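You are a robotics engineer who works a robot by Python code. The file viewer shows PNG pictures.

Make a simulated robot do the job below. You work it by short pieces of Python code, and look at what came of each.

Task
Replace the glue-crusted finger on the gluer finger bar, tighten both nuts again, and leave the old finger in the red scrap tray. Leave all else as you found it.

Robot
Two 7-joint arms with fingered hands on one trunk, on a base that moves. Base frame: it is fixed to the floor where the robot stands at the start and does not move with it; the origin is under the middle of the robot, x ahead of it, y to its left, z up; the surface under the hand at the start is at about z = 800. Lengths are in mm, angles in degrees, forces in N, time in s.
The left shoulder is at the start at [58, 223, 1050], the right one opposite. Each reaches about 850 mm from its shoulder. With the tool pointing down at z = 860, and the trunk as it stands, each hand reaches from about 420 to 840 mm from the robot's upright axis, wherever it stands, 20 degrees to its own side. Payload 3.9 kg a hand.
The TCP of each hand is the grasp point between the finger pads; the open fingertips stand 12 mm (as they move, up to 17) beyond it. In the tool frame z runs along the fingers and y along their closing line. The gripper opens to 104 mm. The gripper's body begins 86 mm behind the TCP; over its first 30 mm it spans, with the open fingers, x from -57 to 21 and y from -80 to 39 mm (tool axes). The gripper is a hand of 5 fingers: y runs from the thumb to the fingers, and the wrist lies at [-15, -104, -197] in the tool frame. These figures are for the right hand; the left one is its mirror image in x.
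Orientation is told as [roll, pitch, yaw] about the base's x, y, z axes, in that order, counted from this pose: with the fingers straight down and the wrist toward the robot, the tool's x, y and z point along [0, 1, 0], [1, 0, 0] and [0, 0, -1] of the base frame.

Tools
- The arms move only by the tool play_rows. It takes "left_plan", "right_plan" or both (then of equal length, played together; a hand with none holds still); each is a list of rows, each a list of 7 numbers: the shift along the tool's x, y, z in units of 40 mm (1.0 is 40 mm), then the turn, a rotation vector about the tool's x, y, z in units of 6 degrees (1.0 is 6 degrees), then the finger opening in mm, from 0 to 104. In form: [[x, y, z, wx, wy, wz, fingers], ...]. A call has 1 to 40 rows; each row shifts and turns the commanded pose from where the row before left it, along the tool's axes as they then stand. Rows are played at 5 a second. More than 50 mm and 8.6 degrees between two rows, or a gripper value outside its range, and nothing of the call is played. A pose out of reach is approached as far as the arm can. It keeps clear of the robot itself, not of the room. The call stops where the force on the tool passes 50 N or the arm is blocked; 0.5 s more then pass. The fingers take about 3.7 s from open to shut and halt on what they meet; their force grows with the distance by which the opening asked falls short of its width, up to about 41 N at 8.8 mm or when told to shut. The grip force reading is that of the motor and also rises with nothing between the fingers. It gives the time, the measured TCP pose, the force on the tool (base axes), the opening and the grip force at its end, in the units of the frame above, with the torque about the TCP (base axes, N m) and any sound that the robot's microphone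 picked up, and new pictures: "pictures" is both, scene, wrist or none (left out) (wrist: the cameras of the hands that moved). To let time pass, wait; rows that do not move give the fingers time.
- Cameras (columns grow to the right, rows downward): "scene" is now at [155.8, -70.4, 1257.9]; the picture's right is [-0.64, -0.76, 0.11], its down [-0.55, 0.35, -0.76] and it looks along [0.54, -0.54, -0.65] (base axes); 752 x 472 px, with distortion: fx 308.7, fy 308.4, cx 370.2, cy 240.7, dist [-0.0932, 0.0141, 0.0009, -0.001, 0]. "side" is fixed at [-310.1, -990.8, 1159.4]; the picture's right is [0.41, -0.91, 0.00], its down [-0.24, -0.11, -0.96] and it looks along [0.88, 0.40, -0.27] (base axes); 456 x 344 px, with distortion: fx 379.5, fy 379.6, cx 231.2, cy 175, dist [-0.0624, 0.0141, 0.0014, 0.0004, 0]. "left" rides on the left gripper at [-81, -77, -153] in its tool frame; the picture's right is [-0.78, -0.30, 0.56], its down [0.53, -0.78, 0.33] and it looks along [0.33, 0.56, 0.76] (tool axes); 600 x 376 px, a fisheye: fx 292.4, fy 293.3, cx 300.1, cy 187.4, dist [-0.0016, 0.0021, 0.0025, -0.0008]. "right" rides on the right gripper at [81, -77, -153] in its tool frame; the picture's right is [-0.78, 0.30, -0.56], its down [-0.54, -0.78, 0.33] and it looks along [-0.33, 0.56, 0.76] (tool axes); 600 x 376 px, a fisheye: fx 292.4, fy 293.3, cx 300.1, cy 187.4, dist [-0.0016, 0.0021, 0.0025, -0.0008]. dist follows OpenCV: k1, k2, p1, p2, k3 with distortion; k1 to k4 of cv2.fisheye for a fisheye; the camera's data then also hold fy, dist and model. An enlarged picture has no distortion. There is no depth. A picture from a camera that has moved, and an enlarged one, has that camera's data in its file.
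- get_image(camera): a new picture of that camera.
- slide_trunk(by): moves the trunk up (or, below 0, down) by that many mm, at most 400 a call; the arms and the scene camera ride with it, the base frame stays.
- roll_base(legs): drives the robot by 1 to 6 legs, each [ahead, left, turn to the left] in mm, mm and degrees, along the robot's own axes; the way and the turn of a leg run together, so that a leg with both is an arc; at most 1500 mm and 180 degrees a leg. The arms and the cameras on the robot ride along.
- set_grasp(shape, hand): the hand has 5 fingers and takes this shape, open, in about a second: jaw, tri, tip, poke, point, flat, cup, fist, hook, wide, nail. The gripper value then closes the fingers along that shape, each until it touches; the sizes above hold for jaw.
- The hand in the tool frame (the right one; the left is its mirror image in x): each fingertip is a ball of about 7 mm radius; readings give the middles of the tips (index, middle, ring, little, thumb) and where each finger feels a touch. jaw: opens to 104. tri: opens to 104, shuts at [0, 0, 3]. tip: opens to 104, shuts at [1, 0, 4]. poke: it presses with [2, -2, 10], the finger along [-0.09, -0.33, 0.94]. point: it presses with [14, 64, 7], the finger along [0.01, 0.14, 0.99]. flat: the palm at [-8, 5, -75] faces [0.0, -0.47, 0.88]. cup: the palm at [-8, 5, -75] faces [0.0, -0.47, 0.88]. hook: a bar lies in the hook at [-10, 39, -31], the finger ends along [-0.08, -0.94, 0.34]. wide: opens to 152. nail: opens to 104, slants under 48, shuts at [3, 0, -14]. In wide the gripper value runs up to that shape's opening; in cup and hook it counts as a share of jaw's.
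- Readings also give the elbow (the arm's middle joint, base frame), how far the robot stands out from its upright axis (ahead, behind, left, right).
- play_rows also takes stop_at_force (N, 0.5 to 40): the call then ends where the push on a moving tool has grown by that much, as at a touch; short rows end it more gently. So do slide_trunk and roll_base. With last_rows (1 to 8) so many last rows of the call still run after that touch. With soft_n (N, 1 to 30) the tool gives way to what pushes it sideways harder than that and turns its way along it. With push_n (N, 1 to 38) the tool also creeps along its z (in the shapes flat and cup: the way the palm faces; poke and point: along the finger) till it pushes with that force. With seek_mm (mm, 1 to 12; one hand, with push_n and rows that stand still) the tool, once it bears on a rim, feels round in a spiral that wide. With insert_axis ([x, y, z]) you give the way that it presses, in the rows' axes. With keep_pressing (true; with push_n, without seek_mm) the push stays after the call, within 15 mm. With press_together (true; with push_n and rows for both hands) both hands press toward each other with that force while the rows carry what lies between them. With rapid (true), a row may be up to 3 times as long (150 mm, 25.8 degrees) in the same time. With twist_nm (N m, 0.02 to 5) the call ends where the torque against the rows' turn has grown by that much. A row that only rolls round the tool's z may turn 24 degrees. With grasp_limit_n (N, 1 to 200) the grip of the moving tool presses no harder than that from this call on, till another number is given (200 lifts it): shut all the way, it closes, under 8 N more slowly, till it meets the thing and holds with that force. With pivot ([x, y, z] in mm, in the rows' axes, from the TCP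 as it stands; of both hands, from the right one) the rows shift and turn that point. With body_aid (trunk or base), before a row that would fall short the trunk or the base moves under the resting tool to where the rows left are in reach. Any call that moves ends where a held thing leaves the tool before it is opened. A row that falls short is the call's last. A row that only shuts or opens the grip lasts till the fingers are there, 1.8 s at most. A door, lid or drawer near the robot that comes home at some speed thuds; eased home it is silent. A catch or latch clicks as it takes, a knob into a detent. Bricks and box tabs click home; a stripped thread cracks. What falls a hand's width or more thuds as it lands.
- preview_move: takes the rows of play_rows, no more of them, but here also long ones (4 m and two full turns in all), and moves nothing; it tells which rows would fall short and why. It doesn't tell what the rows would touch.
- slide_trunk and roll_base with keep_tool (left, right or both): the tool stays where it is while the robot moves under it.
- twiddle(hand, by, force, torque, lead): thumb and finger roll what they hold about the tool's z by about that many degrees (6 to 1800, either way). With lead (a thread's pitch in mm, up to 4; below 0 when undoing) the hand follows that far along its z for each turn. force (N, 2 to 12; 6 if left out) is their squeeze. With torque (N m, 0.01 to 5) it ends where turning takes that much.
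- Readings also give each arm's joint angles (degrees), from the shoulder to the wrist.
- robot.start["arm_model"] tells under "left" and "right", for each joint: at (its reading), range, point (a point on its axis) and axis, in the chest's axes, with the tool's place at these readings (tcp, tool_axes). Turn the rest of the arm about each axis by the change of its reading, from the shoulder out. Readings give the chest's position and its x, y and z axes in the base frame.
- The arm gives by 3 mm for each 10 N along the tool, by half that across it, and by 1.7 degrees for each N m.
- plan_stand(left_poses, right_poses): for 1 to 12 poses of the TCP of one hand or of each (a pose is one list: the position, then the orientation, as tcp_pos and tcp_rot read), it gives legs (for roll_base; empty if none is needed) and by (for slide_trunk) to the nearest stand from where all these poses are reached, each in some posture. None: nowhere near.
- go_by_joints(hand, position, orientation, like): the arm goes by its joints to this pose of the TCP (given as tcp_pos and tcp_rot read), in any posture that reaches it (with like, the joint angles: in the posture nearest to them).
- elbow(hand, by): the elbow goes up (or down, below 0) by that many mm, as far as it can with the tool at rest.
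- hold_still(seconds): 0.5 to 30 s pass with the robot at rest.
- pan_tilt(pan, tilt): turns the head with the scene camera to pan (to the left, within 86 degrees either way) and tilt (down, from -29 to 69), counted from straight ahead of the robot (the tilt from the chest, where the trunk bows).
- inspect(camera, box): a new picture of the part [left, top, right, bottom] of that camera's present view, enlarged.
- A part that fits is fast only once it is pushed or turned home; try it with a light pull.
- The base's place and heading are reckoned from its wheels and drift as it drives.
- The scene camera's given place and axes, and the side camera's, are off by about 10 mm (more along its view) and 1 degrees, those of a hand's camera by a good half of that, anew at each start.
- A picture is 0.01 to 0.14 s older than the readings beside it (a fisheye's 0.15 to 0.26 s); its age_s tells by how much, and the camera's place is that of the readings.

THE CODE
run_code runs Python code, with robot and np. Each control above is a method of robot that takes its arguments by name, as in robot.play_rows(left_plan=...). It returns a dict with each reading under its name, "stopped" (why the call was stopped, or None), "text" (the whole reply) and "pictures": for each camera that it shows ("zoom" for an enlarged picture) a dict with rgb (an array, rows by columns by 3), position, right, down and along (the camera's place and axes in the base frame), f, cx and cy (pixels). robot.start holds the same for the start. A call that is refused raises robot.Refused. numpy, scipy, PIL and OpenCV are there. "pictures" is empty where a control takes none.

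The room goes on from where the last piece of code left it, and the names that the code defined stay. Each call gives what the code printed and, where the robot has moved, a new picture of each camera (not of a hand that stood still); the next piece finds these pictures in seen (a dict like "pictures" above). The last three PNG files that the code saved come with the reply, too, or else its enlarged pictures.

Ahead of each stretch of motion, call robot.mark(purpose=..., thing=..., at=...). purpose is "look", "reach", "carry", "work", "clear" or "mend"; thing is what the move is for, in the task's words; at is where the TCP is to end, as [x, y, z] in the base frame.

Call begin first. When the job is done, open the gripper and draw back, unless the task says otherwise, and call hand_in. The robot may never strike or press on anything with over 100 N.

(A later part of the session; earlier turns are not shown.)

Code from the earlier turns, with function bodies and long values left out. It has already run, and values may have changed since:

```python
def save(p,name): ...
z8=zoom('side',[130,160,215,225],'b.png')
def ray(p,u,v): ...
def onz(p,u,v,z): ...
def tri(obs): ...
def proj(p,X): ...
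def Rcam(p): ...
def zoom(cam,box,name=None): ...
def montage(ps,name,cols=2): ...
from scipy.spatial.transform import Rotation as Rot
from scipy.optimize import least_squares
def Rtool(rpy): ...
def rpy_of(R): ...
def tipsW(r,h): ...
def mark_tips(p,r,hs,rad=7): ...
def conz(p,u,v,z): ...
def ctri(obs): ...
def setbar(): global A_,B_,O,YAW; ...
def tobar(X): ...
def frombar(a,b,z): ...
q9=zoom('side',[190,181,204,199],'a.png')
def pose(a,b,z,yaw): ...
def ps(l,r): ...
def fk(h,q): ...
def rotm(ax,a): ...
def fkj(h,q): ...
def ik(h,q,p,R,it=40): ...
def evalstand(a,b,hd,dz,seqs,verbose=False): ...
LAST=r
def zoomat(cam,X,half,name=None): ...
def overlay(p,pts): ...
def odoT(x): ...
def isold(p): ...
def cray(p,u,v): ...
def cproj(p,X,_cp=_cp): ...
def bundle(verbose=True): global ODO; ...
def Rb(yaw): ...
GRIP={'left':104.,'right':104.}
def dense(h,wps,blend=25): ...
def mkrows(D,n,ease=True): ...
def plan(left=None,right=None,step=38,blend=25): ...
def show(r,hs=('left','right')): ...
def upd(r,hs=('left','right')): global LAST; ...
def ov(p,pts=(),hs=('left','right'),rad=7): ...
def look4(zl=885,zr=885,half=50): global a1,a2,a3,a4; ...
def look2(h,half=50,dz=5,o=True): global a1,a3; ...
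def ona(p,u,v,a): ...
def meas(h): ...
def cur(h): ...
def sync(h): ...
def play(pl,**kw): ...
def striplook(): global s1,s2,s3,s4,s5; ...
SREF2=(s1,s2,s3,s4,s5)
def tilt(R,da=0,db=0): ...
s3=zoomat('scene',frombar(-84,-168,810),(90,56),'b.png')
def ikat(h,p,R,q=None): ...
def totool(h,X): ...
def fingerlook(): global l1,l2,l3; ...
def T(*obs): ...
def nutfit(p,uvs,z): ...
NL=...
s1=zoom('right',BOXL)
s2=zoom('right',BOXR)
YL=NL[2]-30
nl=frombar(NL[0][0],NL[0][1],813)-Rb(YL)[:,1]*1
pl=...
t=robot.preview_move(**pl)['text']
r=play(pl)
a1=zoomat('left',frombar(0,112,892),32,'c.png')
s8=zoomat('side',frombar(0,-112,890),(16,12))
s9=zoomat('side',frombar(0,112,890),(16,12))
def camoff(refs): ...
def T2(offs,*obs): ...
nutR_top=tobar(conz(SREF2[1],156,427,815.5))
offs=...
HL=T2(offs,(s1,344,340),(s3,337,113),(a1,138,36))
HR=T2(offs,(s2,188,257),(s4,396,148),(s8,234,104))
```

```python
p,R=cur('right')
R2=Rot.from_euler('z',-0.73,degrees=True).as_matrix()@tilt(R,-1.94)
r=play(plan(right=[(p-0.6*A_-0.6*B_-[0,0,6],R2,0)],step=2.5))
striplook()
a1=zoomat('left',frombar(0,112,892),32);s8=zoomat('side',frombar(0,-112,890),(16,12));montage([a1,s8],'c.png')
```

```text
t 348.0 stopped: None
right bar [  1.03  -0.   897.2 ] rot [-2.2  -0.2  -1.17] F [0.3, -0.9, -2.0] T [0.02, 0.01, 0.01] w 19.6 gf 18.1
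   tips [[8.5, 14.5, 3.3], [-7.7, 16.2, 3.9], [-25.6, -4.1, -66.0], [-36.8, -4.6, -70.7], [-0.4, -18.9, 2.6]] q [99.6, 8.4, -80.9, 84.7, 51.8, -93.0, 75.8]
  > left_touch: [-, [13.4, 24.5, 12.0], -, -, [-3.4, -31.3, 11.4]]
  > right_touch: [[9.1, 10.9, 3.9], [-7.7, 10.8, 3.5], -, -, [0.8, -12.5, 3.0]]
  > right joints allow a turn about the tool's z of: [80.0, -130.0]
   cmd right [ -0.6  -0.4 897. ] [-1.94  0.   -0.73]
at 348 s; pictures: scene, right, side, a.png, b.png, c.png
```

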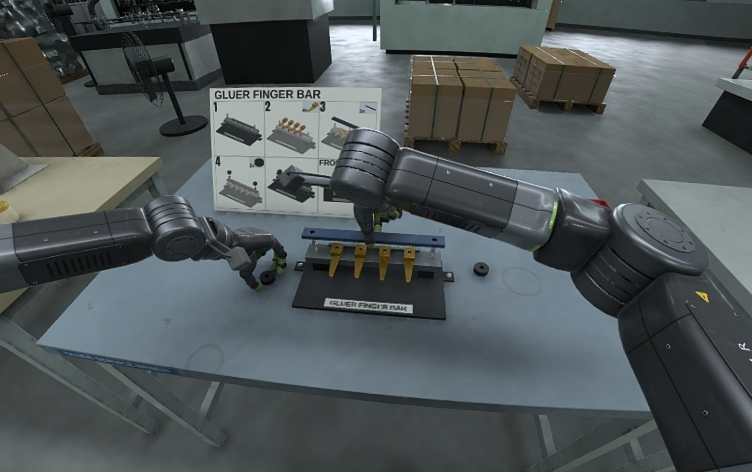

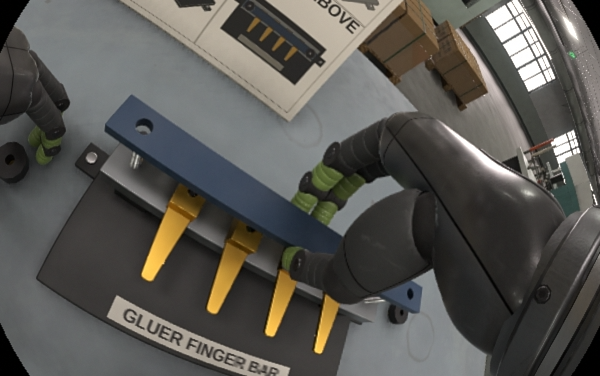

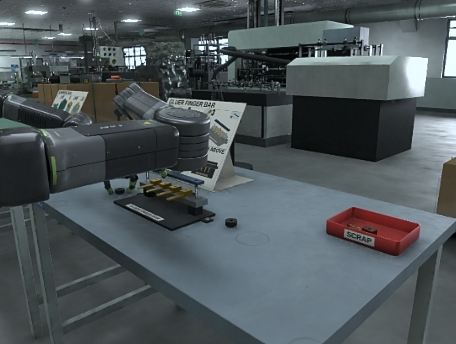

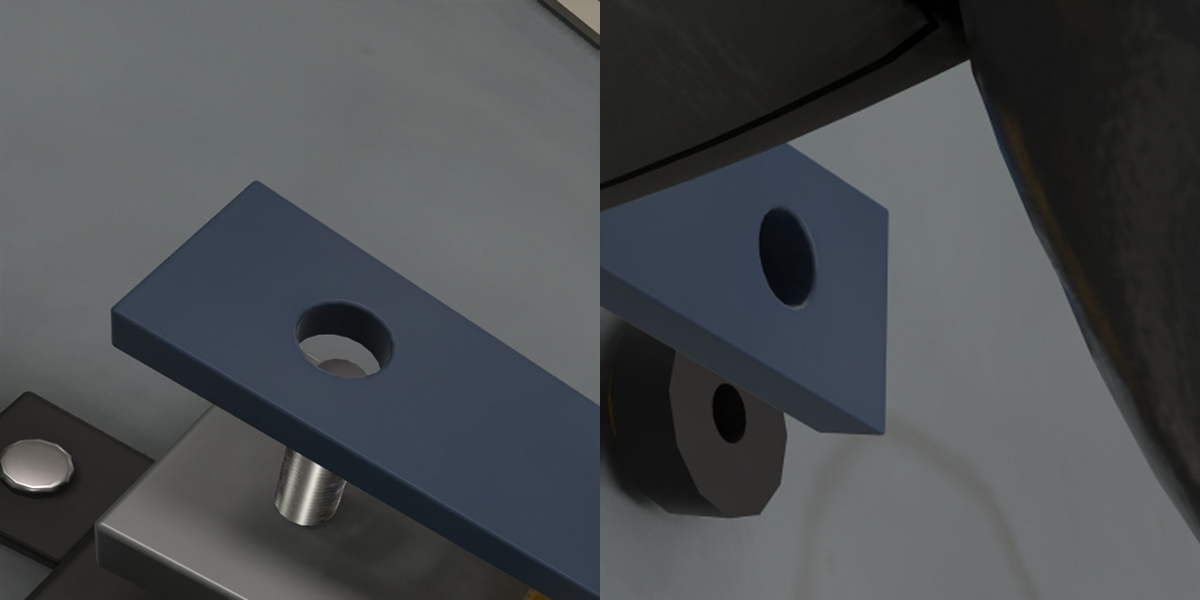

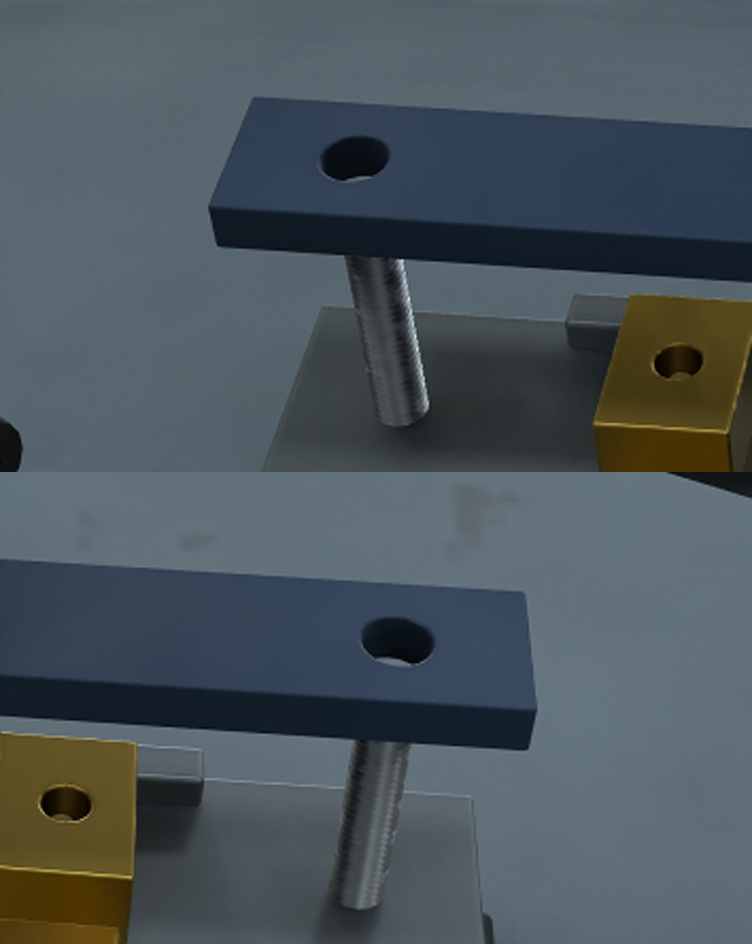

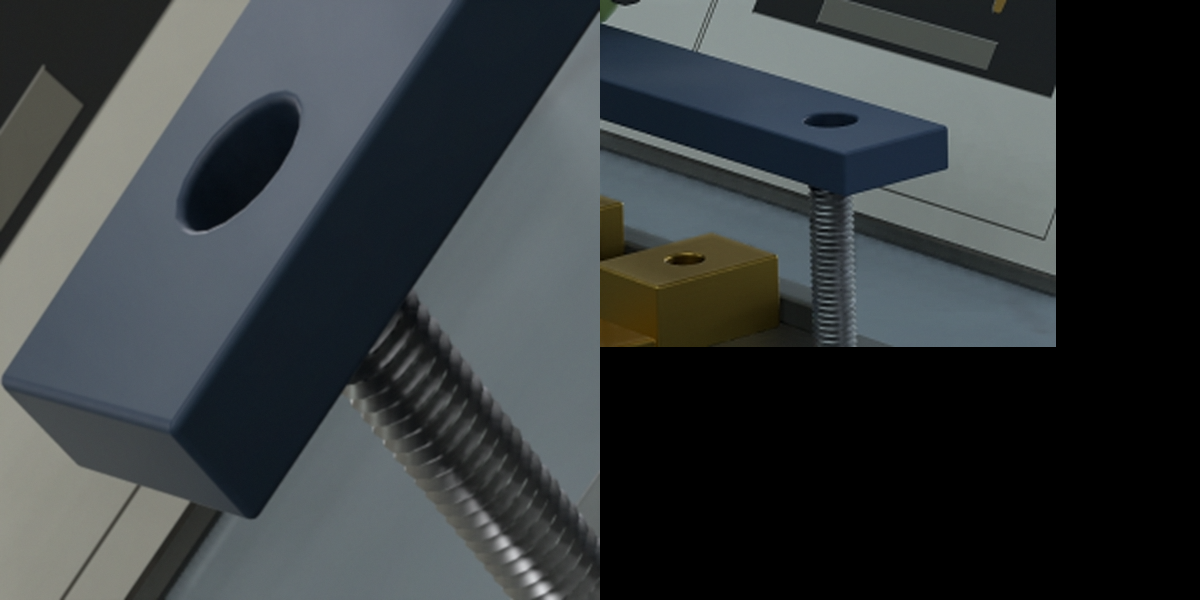

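```python
offs['right']=camoff([(s1,96,526,(-17.2,129.1,849.3)),(s1,37,463,(0.2,151.7,807.5)),(s2,129,413,nutR_top)])
HL=T2(offs,(s1,344,339),(s3,354,158),(a1,239,163));HR=T2(offs,(s2,187,257),(s4,398,170),(s8,231,120));print(HL,HR)
e=(HL[0]+HR[0])[:2]/2;yw=np.degrees((HR[0][0]-HL[0][0])/224);print(e,yw);assert np.linalg.norm(e)<1.5 and abs(yw)<0.6
robot.mark(purpose='work',thing='clamp strip',at=list(map(float,frombar(0,0,871))))
p,R=cur('right');p=p-0.7*(e[0]*A_+e[1]*B_);R=Rot.from_euler('z',-0.7*yw,degrees=True).as_matrix()@R
r=play(plan(right=[(p-[0,0,2],R,0),(p-[0,0,29],R,0)],step=2.5,blend=1),stop_at_force=4)
striplook()
```

```text
(array([  0.53, 112.27, 899.15]), [0.3, 0.3, 0.2]) (array([   0.04, -112.04,  898.77]), [0.6, 0.6, 0.4])
[0.28 0.12] -0.12609473340002977
t 351.6 stopped: stopped in row 14 (right hand): the force on the tool changed by as much as was asked; the commanded pose now lies on the row's line, as far along as the tool got
right bar [  0.37   0.6  869.3 ] rot [-2.2  -0.3  -1.17] F [1.3, 0.6, 1.6] T [-0.03, -0.05, 0.01] w 19.0 gf 17.9
   tips [[8.1, 16.4, 4.0], [-7.7, 16.2, 3.9], [-25.6, -4.1, -66.0], [-36.8, -4.6, -70.7], [1.1, -18.5, 2.7]] q [96.7, 8.8, -82.9, 85.2, 49.5, -90.8, 77.3]
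  > left_touch: [-, [12.6, 24.6, 11.7], -, -, -]
  > right_touch: [[9.1, 11.3, 4.2], [-7.6, 10.7, 4.4], -, -, [1.1, -13.4, 2.6]]
  > right joints allow a turn about the tool's z of: [80.0, -130.0]
  > stopped in row 14 (right hand): the force on the tool changed by as much as was asked; the commanded pose now lies on the row's line, as far along as the tool got
at 352 s; pictures: scene, right, side, c.png, a.png, b.png
```

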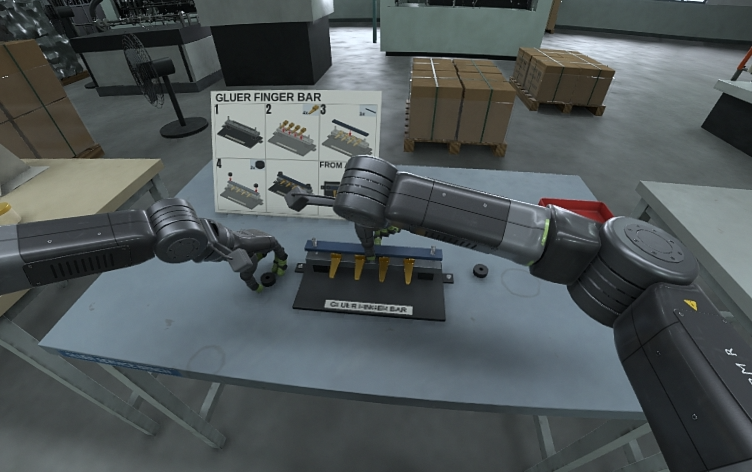

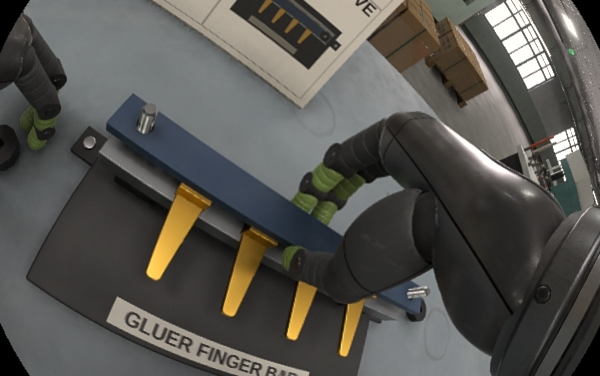

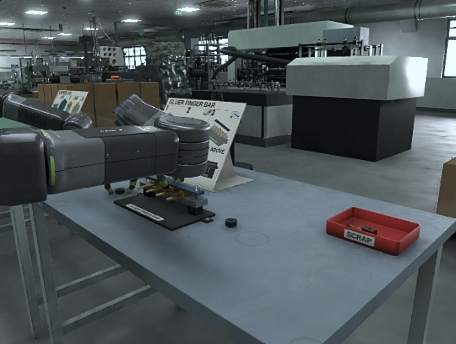

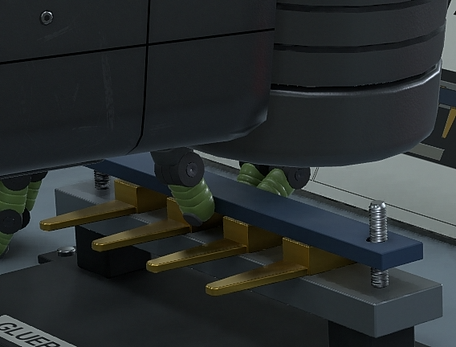

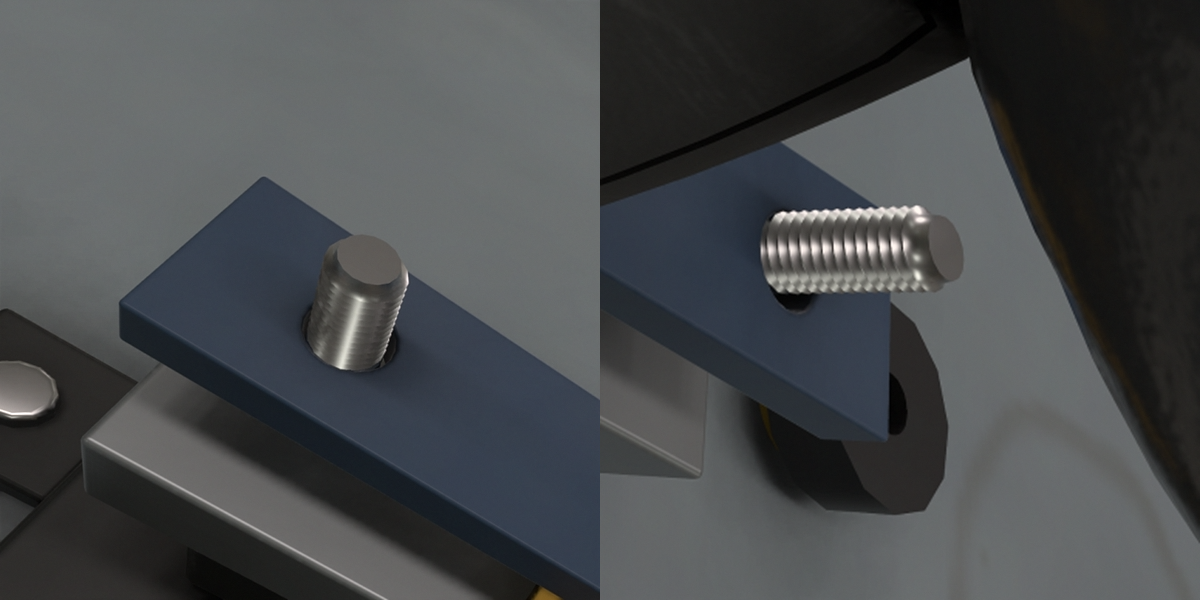

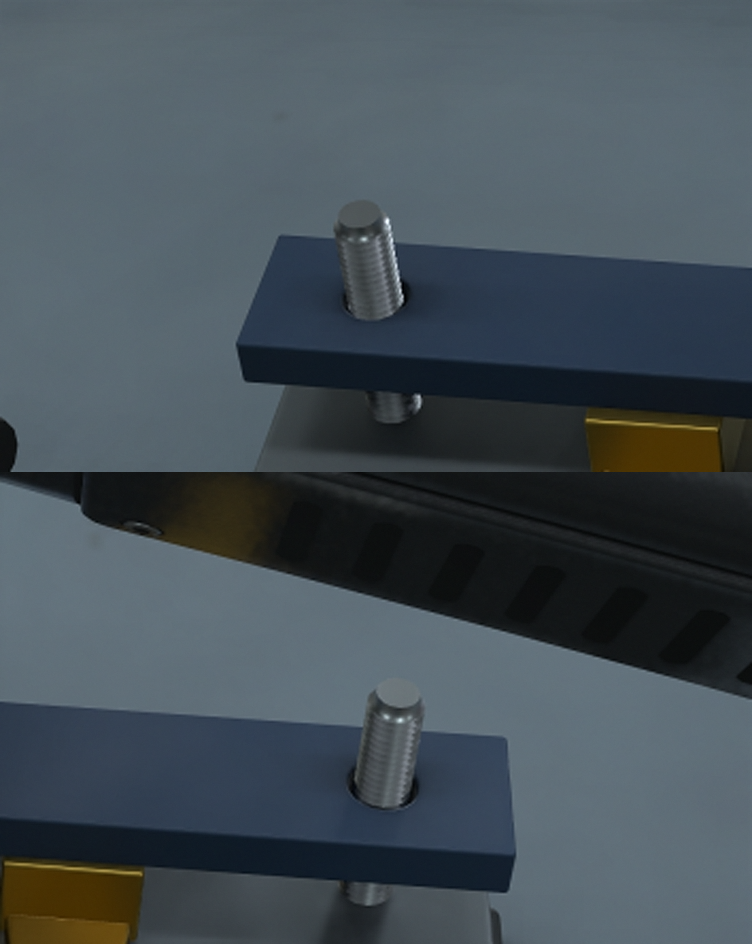

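```python
robot.mark(purpose='reach',thing='left nut',at=list(map(float,cur('left')[0]+[0,0,1.3])))
r=play({'left_plan':[[0,0,-1.3/40,0,0,0,33],[0,0,0,0,0,0,33],[0,0,0,0,0,0,0]],'right_plan':[[0,0,0,0,0,0,30],[0,0,0,0,0,0,30],[0,0,0,0,0,0,30]]},grasp_limit_n=10)
BOXN=[255,180,355,290]
n1=zoom('left',BOXN,'a.png');n2=zoomat('scene',cur('left')[0],(20,13));n3=zoomat('scene',frombar(20,-217,810),(20,13));montage([n2,n3],'b.png',1)
```

```text
t 353.6 stopped: None
left bar [-42.94 205.89 813.1 ] rot [ -0.2    0.1  -23.87] F [0.1, -0.6, 0.7] T [-0.02, -0.03, -0.01] w 24.8 gf 9.9
   tips [[-8.2, 20.9, 3.6], [8.8, 18.7, 3.0], [25.3, -7.6, -61.8], [35.5, -7.2, -67.0], [-0.5, -16.8, 2.0]] q [119.2, 57.0, -122.7, 105.2, 79.5, -37.5, 27.3]
right bar [  0.57   0.36 869.2 ] rot [-2.2  -0.2  -1.17] F [-0.1, -0.2, 0.1] T [0.01, -0.01, 0.02] w 30.8 gf 0.0
   tips [[9.2, 20.8, 4.5], [-9.2, 22.7, 3.7], [-25.2, -6.8, -56.2], [-36.2, -8.2, -61.6], [0.0, -23.6, 3.1]] q [96.7, 8.8, -82.9, 85.1, 49.5, -90.8, 77.3]
  > left_mean force: [0.05, -0.09, 0.22]
  > left_touch: [[-7.7, 16.3, 4.2], [5.8, 14.7, 4.3], -, -, [-1.6, -11.2, 1.9]]
  > right_mean force: [0.01, 0.33, 0.07]
  > left joints allow a turn about the tool's z of: [170.0, -160.0]
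  > right joints allow a turn about the tool's z of: [80.0, -130.0]
   cmd left [-45.02 205.66 814.3 ] [  0.     0.   -23.69]
   cmd right [  0.37   0.6  869.3 ] [-2.2  -0.3  -1.17]
at 354 s; pictures: scene, right, left, side, a.png, b.png
```

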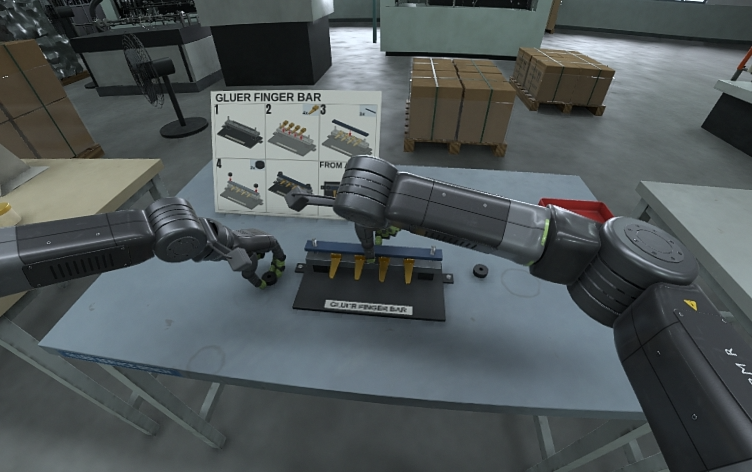

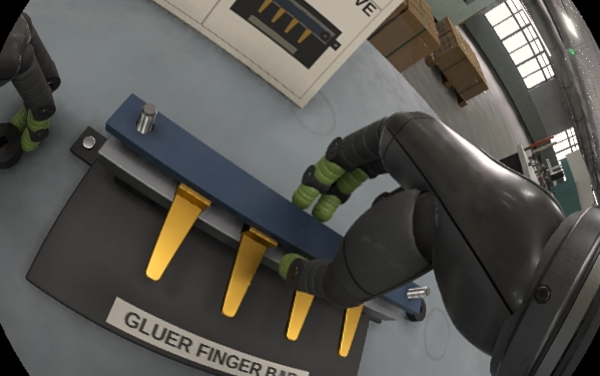

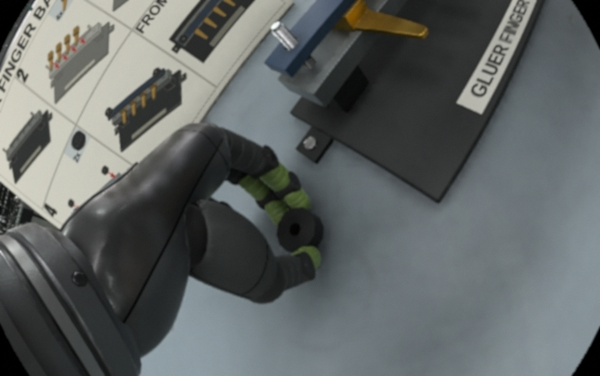

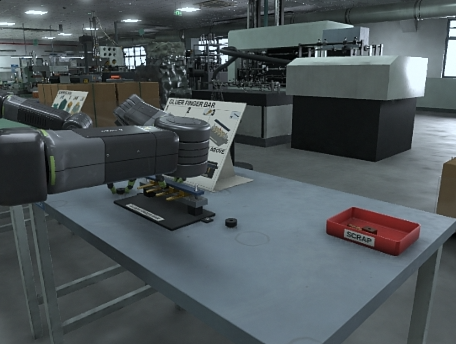

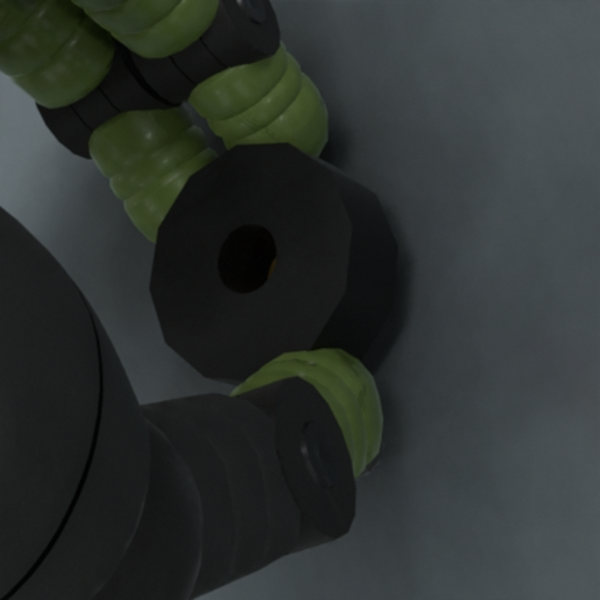

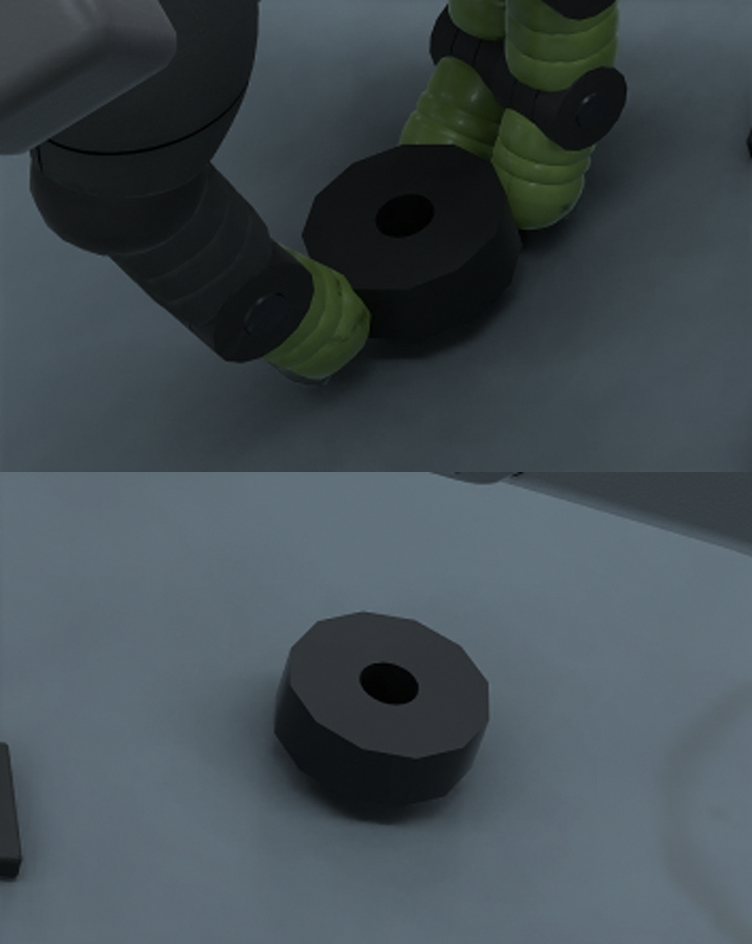

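```python
X,e=ctri([(n1,247,259),(n2,405,216)]);print(tobar(X),e,totool('left',X),totool('left',conz(n1,247,259,815.5)))
NTL=totool('left',conz(n1,247,259,815.5))
NR=nutfit(n3,[(289,211),(291,178),(319,150),(364,139),(415,147),(461,173),(488,210),(488,246),(463,275),(416,286),(363,278),(315,250)],815.5);print(NR)
YR=NR[2]+(30 if NR[2]<25 else 0)
robot.mark(purpose='carry',thing='left nut',at=list(map(float,frombar(0,112,892))))
sync('left')
RL=Rb(-30);off=RL@NTL;off[2]=0
nr=frombar(NR[0][0],NR[0][1],814.5)-Rb(YR)[:,1]*2
pl=plan(right=[(cur('right')[0]+[0,0,48],None,36),(frombar(10,-170,918),Rb(YR-10),40),(nr+[0,0,65],Rb(YR),40),(nr+[0,0,28],Rb(YR),40)],
 left=[(cur('left')[0]+[0,0,70],None,0),(frombar(-30,170,918),RL,0),(frombar(0,112,918)-off,RL,0),(frombar(0,112,908)-off,RL,0)],step=28,blend=18)
t=robot.preview_move(**pl)['text'];print(t);assert 'every row' in t
r=play(pl)
def nutlook(h):
    global n1,n2,n4
    b=112 if h=='left' else -112
    n1=zoom(h,[255,175,395,315] if h=='left' else [210,175,350,315],'a.png');n2=zoomat('scene',frombar(0,b,888),(26,16),'b.png');n4=zoomat('side',frombar(0,b,885),(16,12),'c.png')
nutlook('left')
```

```text
[-38.03 205.59 811.6 ] [0.2, 0.2] [1.72 4.61 1.48] [-0.35  2.3  -2.4 ]
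(array([  19.01, -217.73,  815.5 ]), np.float64(15.037876796522704), np.float64(21.487490480875394))
every row is in reach
left fingertips at the last pose, as now bent (base frame): [[570.0, -352.0, 904.0], [581.0, -341.0, 904.0], [578.0, -310.0, 970.0], [587.0, -303.0, 975.0], [552.0, -318.0, 906.0]]
right fingertips at the last pose, as now bent (base frame): [[478.0, -630.0, 839.0], [488.0, -645.0, 839.0], [471.0, -673.0, 899.0], [476.0, -683.0, 905.0], [444.0, -660.0, 840.0]]
t 357.8 stopped: None
left bar [ -1.74 111.49 908.2 ] rot [  0.2    0.1  -29.87] F [-0.5, -0.9, 0.7] T [-0.01, -0.01, -0.03] w 24.6 gf 10.0
   tips [[-7.7, 19.7, 4.0], [8.8, 18.7, 3.0], [25.0, -3.7, -66.2], [36.8, -6.0, -70.7], [-0.5, -16.8, 2.0]] q [124.0, 42.0, -114.6, 96.0, 93.8, -45.8, 21.9]
right bar [  20.28 -219.31  841.3 ] rot [ 0.1   0.   51.53] F [-0.3, -0.4, 0.5] T [0.01, 0.0, -0.02] w 39.7 gf 0.0
   tips [[9.2, 27.1, 3.5], [-8.8, 27.0, 4.0], [-25.2, -6.8, -56.2], [-36.2, -8.2, -61.6], [0.4, -26.3, 2.8]] q [84.3, 46.8, -69.2, 89.2, 85.3, -62.7, -9.7]
  > left_touch: [[-8.3, 16.2, 3.7], [4.8, 15.0, 3.5], -, -, [-0.6, -12.6, 1.9]]
  > left joints allow a turn about the tool's z of: [110.0, -170.0]
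  > right joints allow a turn about the tool's z of: [190.0, -90.0]
   cmd left [ -1.82 113.46 908.  ] [  0.   0. -30.]
   cmd right [  17.77 -219.3   842.5 ] [ 0.    0.   51.49]
at 358 s; pictures: scene, right, left, side, a.png, b.png, c.png
```

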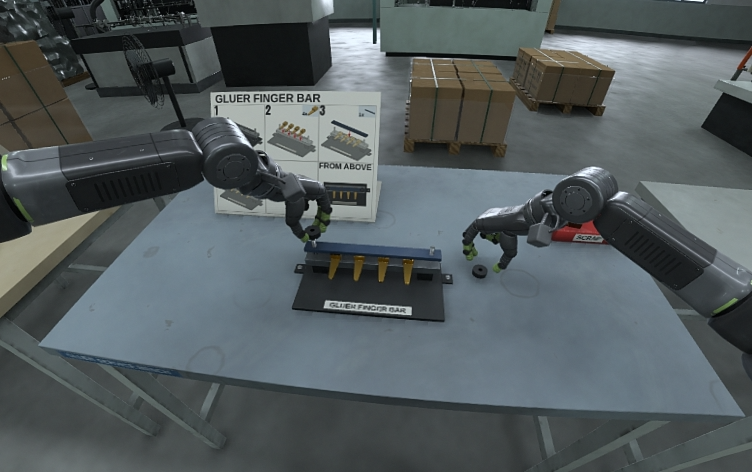

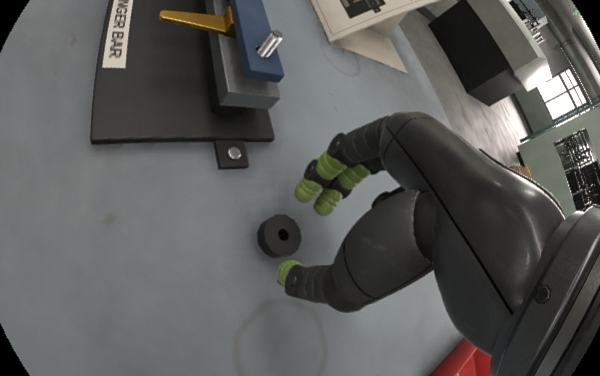

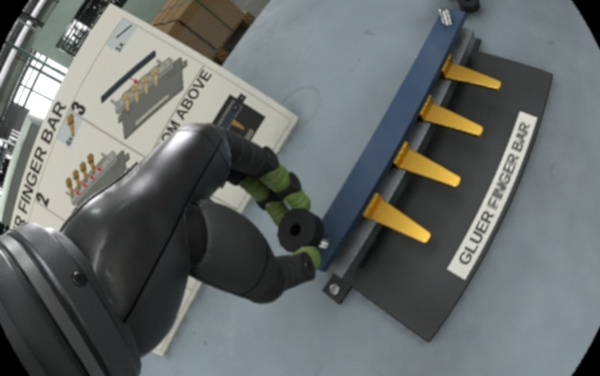

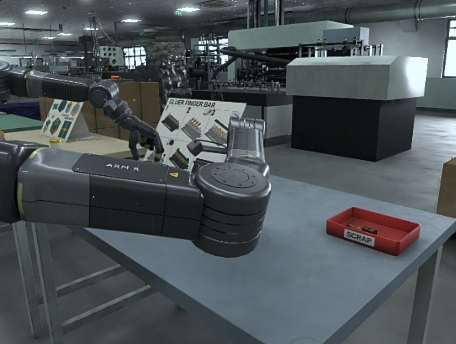

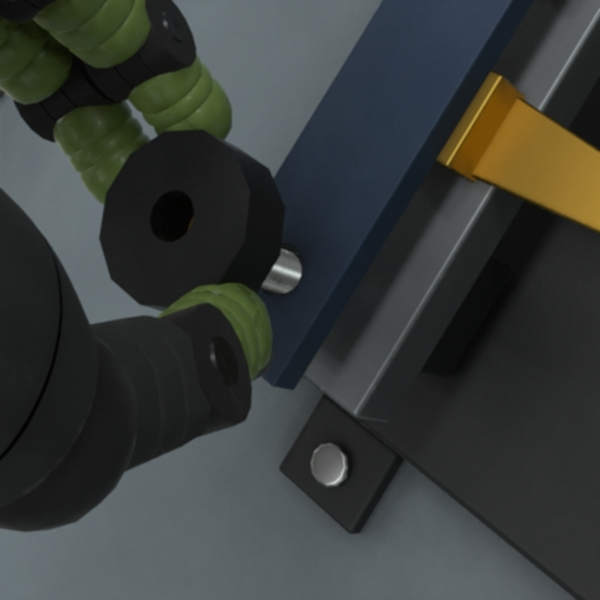

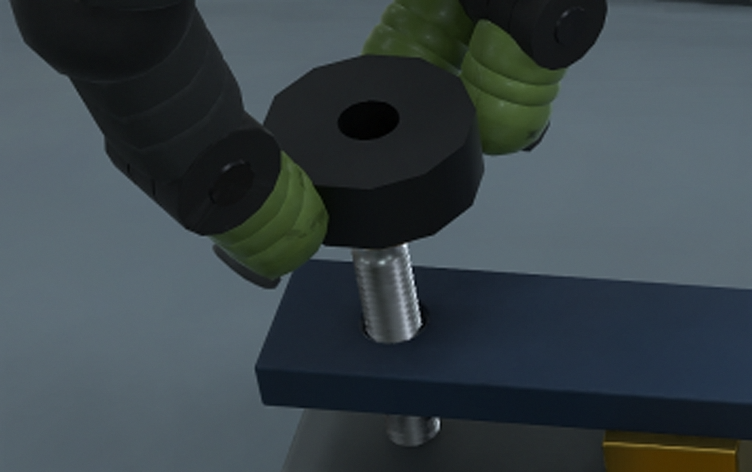

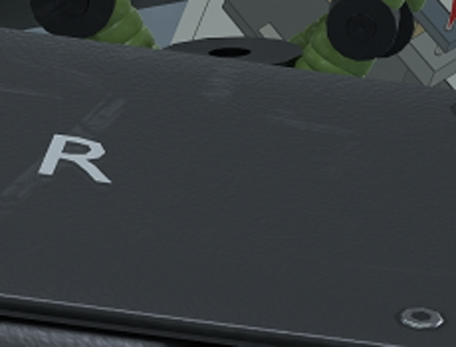

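```python
offs={'left':camoff([(n1,357,415,(-17.3,129.2,849.2)),(n1,329,465,(0,151.8,807.5))]),'scene':camoff([(n2,413,429,(0,112,849.3))]),'side':camoff([(z8,93,47,(0,112,888.6))])}
print(offs)
print(T2(offs,(n1,172,215),(n2,368,120),(n4,230,52)),T((n1,172,215),(n2,368,120),(n4,230,52)),T((n2,368,120),(n4,230,52)))
def nutpose(views,c0):
    def f(x):
        R=Rot.from_rotvec(np.radians(x[3]*A_+x[4]*B_)).as_matrix();c=frombar(*x[:3]);out=[]
        V=[c+R@(15*(np.cos(k)*A_+np.sin(k)*B_)) for k in np.radians(x[5]+30*np.arange(12))]
        for i,(p,uvs) in enumerate(views):
            Q=np.array([cproj(p,v) for v in V])+x[6+2*i:8+2*i]
            for uv in uvs:
                d=Q-uv;out+=list(d[np.argmin((d**2).sum(1))])
        return np.concatenate([out,x[6:]/5,(x[:3]-c0)/1.0])
    best=min((least_squares(f,np.concatenate([c0,[0,0,k],np.zeros(2*len(views))])) for k in (0,10,20)),key=lambda s:s.cost)
    return best.x[:6],best.cost
c0=T2(offs,(n1,172,215),(n2,368,120),(n4,230,52))[0]
print(nutpose([(n1,[(100,236),(106,191),(130,152),(166,131),(203,130),(234,153),(250,195),(247,241),(111,278)]),(n2,[(276,94),(314,68),(367,55),(421,59),(461,79),(476,113),(466,147),(427,175),(371,189)])],c0))
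```

```text
{'left': array([-0.28, -0.15, -0.22]), 'scene': array([-0.15,  0.04, -0.16]), 'side': array([ 0.23, -0.42, -0.3 ])}
(array([ -0.23, 109.37, 911.22]), [0.5, 0.6, 0.2]) (array([ -0.45, 109.45, 911.67]), [0.6, 0.4, 0.1]) (array([ -0.51, 109.77, 911.49]), [0.1, 0.1])
(array([  0.22, 109.83, 910.49,   1.52,   0.86,  14.79]), np.float64(23.306652458546935))
at 358 s; pictures: none, as the robot has not moved
```

```python
p,R=cur('left')
r=play(plan(left=[(p+0.3*A_+2.0*B_-[0,0,4.5],tilt(R,-0.8,-0.5),0)],step=2))
nutlook('left')
```

```text
t 358.9 stopped: None
left bar [ -1.77 115.45 905.2 ] rot [ -0.3   -0.6  -29.87] F [-1.2, 0.8, -0.6] T [0.0, -0.01, -0.01] w 24.6 gf 10.0
   tips [[-7.7, 19.7, 4.0], [8.8, 18.7, 3.0], [25.0, -3.7, -66.2], [36.8, -6.0, -70.7], [-0.5, -16.8, 2.0]] q [123.3, 43.0, -114.6, 96.6, 93.2, -44.5, 21.9]
  > left_touch: [[-7.6, 16.2, 4.0], [5.1, 15.9, 3.8], -, -, [-1.0, -12.7, 2.0]]
  > left joints allow a turn about the tool's z of: [110.0, -170.0]
   cmd left [ -1.52 115.46 903.5 ] [ -0.44  -0.83 -30.  ]
at 359 s; pictures: scene, left, side, a.png, b.png, c.png
```

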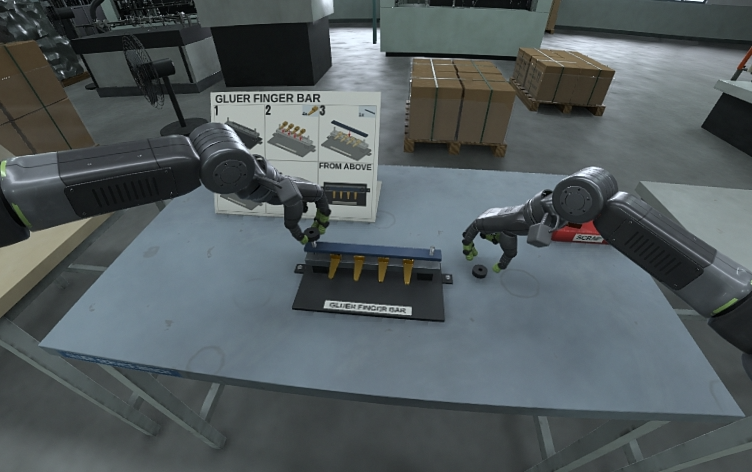

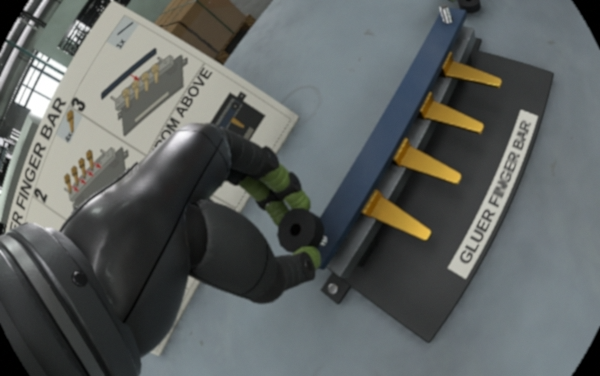

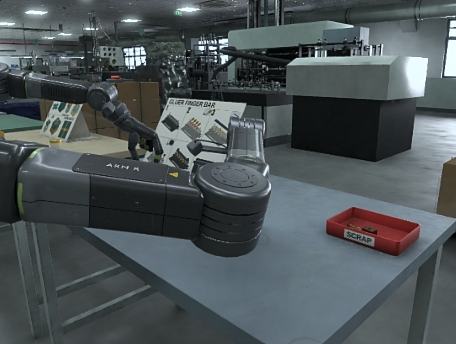

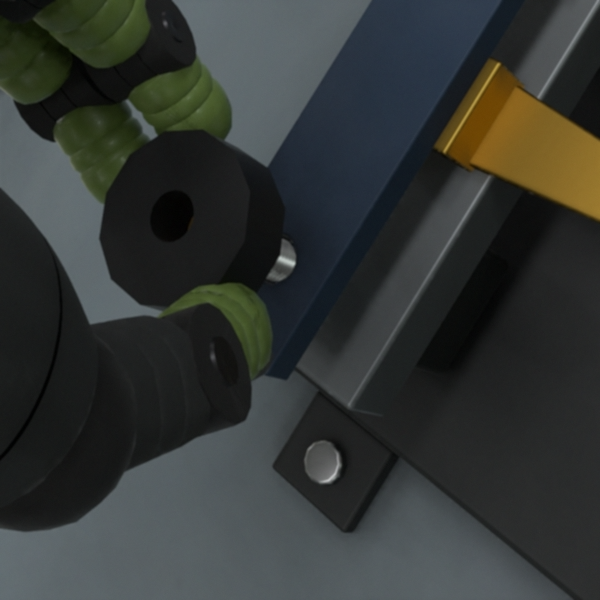

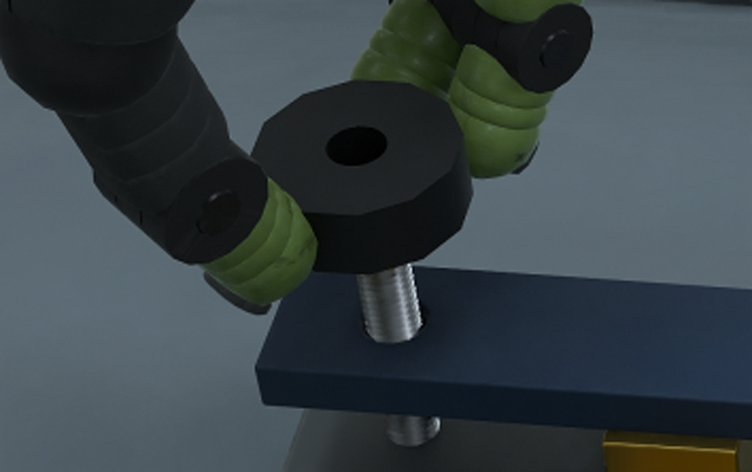

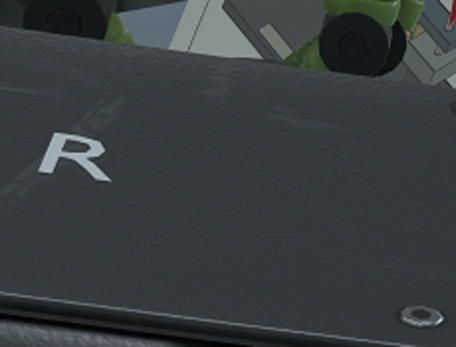

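```python
offs['left']=camoff([(n1,349,408,(-17.3,129.2,849.2)),(n1,323,462,(0,151.8,807.5))])
def onz2(p,u,v,z):
    o,d=cray(p,u,v);o=o+offs[p['cam']];return tobar(o+d*(z-o[2])/d[2])
e1=onz2(n1,172,215,906.4);e2=onz2(n2,356,146,906.4);print(offs['left'],e1,e2)
e=(e1+e2)[:2]/2-[0,112];assert np.linalg.norm(e)<1.5
robot.mark(purpose='work',thing='left nut',at=list(map(float,frombar(0,112,885))))
p,R=cur('left');p=p-0.7*(e[0]*A_+e[1]*B_)
r=play(plan(left=[(p-[0,0,1],R,0),(p-[0,0,16],R,0)],step=1.5,blend=1),stop_at_force=3)
nutlook('left')
```

```text
[-0.21 -0.29  0.21] [  0.25 111.3  906.4 ] [ -0.95 112.16 906.4 ]
t 361.6 stopped: None
left bar [ -1.81 115.   890.2 ] rot [ -0.3   -0.6  -29.87] F [0.3, 0.2, 1.4] T [0.02, 0.01, -0.02] w 25.1 gf 9.9
   tips [[-9.1, 19.3, 4.4], [9.0, 18.1, 2.7], [25.0, -3.7, -66.2], [36.8, -6.0, -70.7], [-0.5, -16.8, 2.0]] q [121.8, 42.9, -115.0, 96.8, 91.3, -43.1, 22.9]
  > left_touch: [[-8.7, 14.8, 4.7], [5.8, 14.5, 3.3], -, -, [-1.2, -12.0, 2.1]]
  > left joints allow a turn about the tool's z of: [110.0, -170.0]
   cmd left [ -1.27 115.65 887.5 ] [ -0.44  -0.83 -30.  ]
at 362 s; pictures: scene, left, side, a.png, b.png, c.png
```

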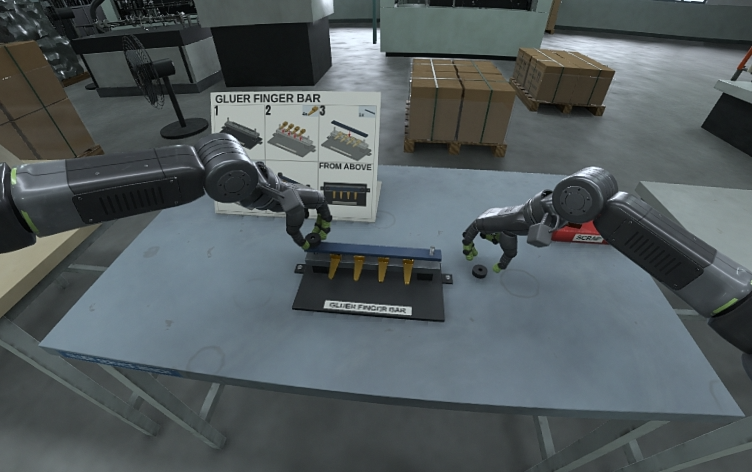

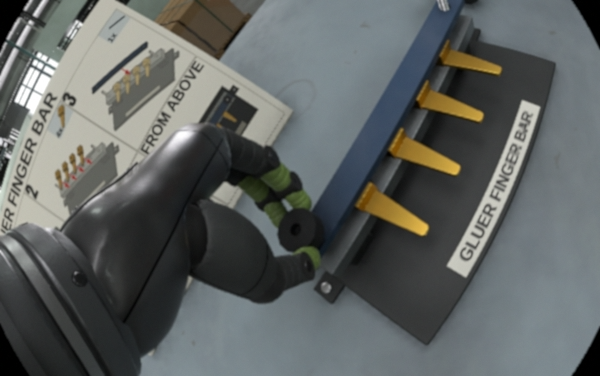

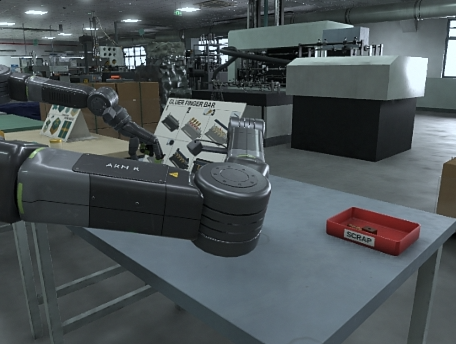

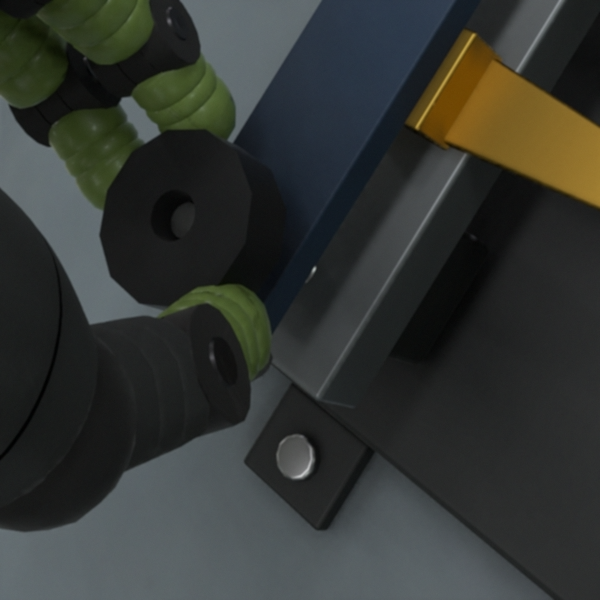

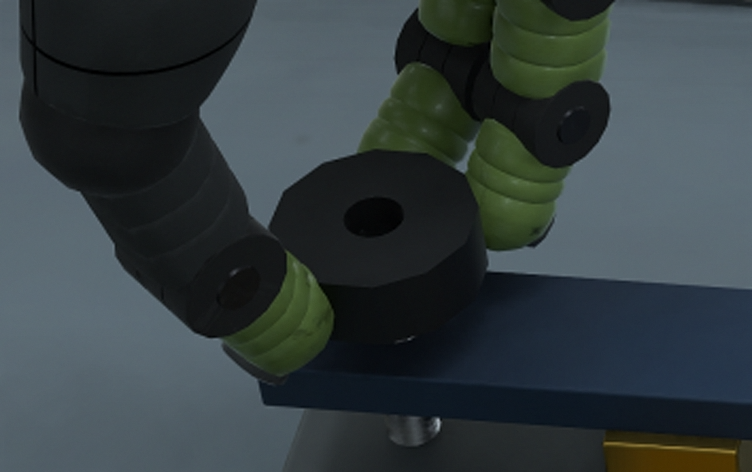

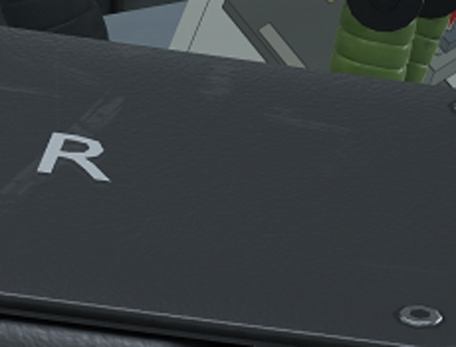

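```python
def turn(h,deg,n,g,dz=0,pivot=None,**kw):
    rows=[[0,0,dz/40/n,0,0,deg/6/n,g]]*n
    if pivot is not None: kw['pivot']=list(map(float,pivot))
    r=robot.play_rows(**{h+'_plan':rows},**kw);GRIP[h]=g
    global LAST;LAST=r;sync(h);return r
def brief(r,h,tag=''):
    print(tag,'t',r['time_s'],tobar(r[h+'_tcp_pos']),np.array(r[h+'_tcp_rot'])-[0,0,YAW],'F',r[h+'_wrist_force'],'T',r[h+'_torque'],'w',r[h+'_grip_width'],'gf',r[h+'_grip_force'],r.get(h+'_touch'),r['stopped'],[l for l in r['text'].split('\n') if 'sound' in l or 'heard' in l or 'micro' in l])
r=turn('left',75,9,0,dz=0.8,pivot=[-0.9,2.4,0],twist_nm=0.25)
show(r,['left']);nutlook('left')
```

```text
t 363.9 stopped: None
left bar [  1.28 113.95 889.8 ] rot [   0.7    -0.7  -104.87] F [0.1, 0.8, 4.2] T [0.0, 0.01, 0.05] w 25.3 gf 10.2
   tips [[-9.1, 19.3, 4.4], [9.0, 18.1, 2.7], [25.0, -3.7, -66.2], [36.8, -6.0, -70.7], [-1.4, -16.4, 1.9]] q [104.8, 28.6, -93.1, 54.9, 131.3, -86.0, -82.8]
  > left_touch: [[-8.1, 15.3, 4.3], [5.6, 13.6, 2.1], -, -, [-1.9, -12.1, 2.0]]
  > left joints allow a turn about the tool's z of: [40.0, -250.0]
at 364 s; pictures: scene, left, side, a.png, b.png, c.png
```

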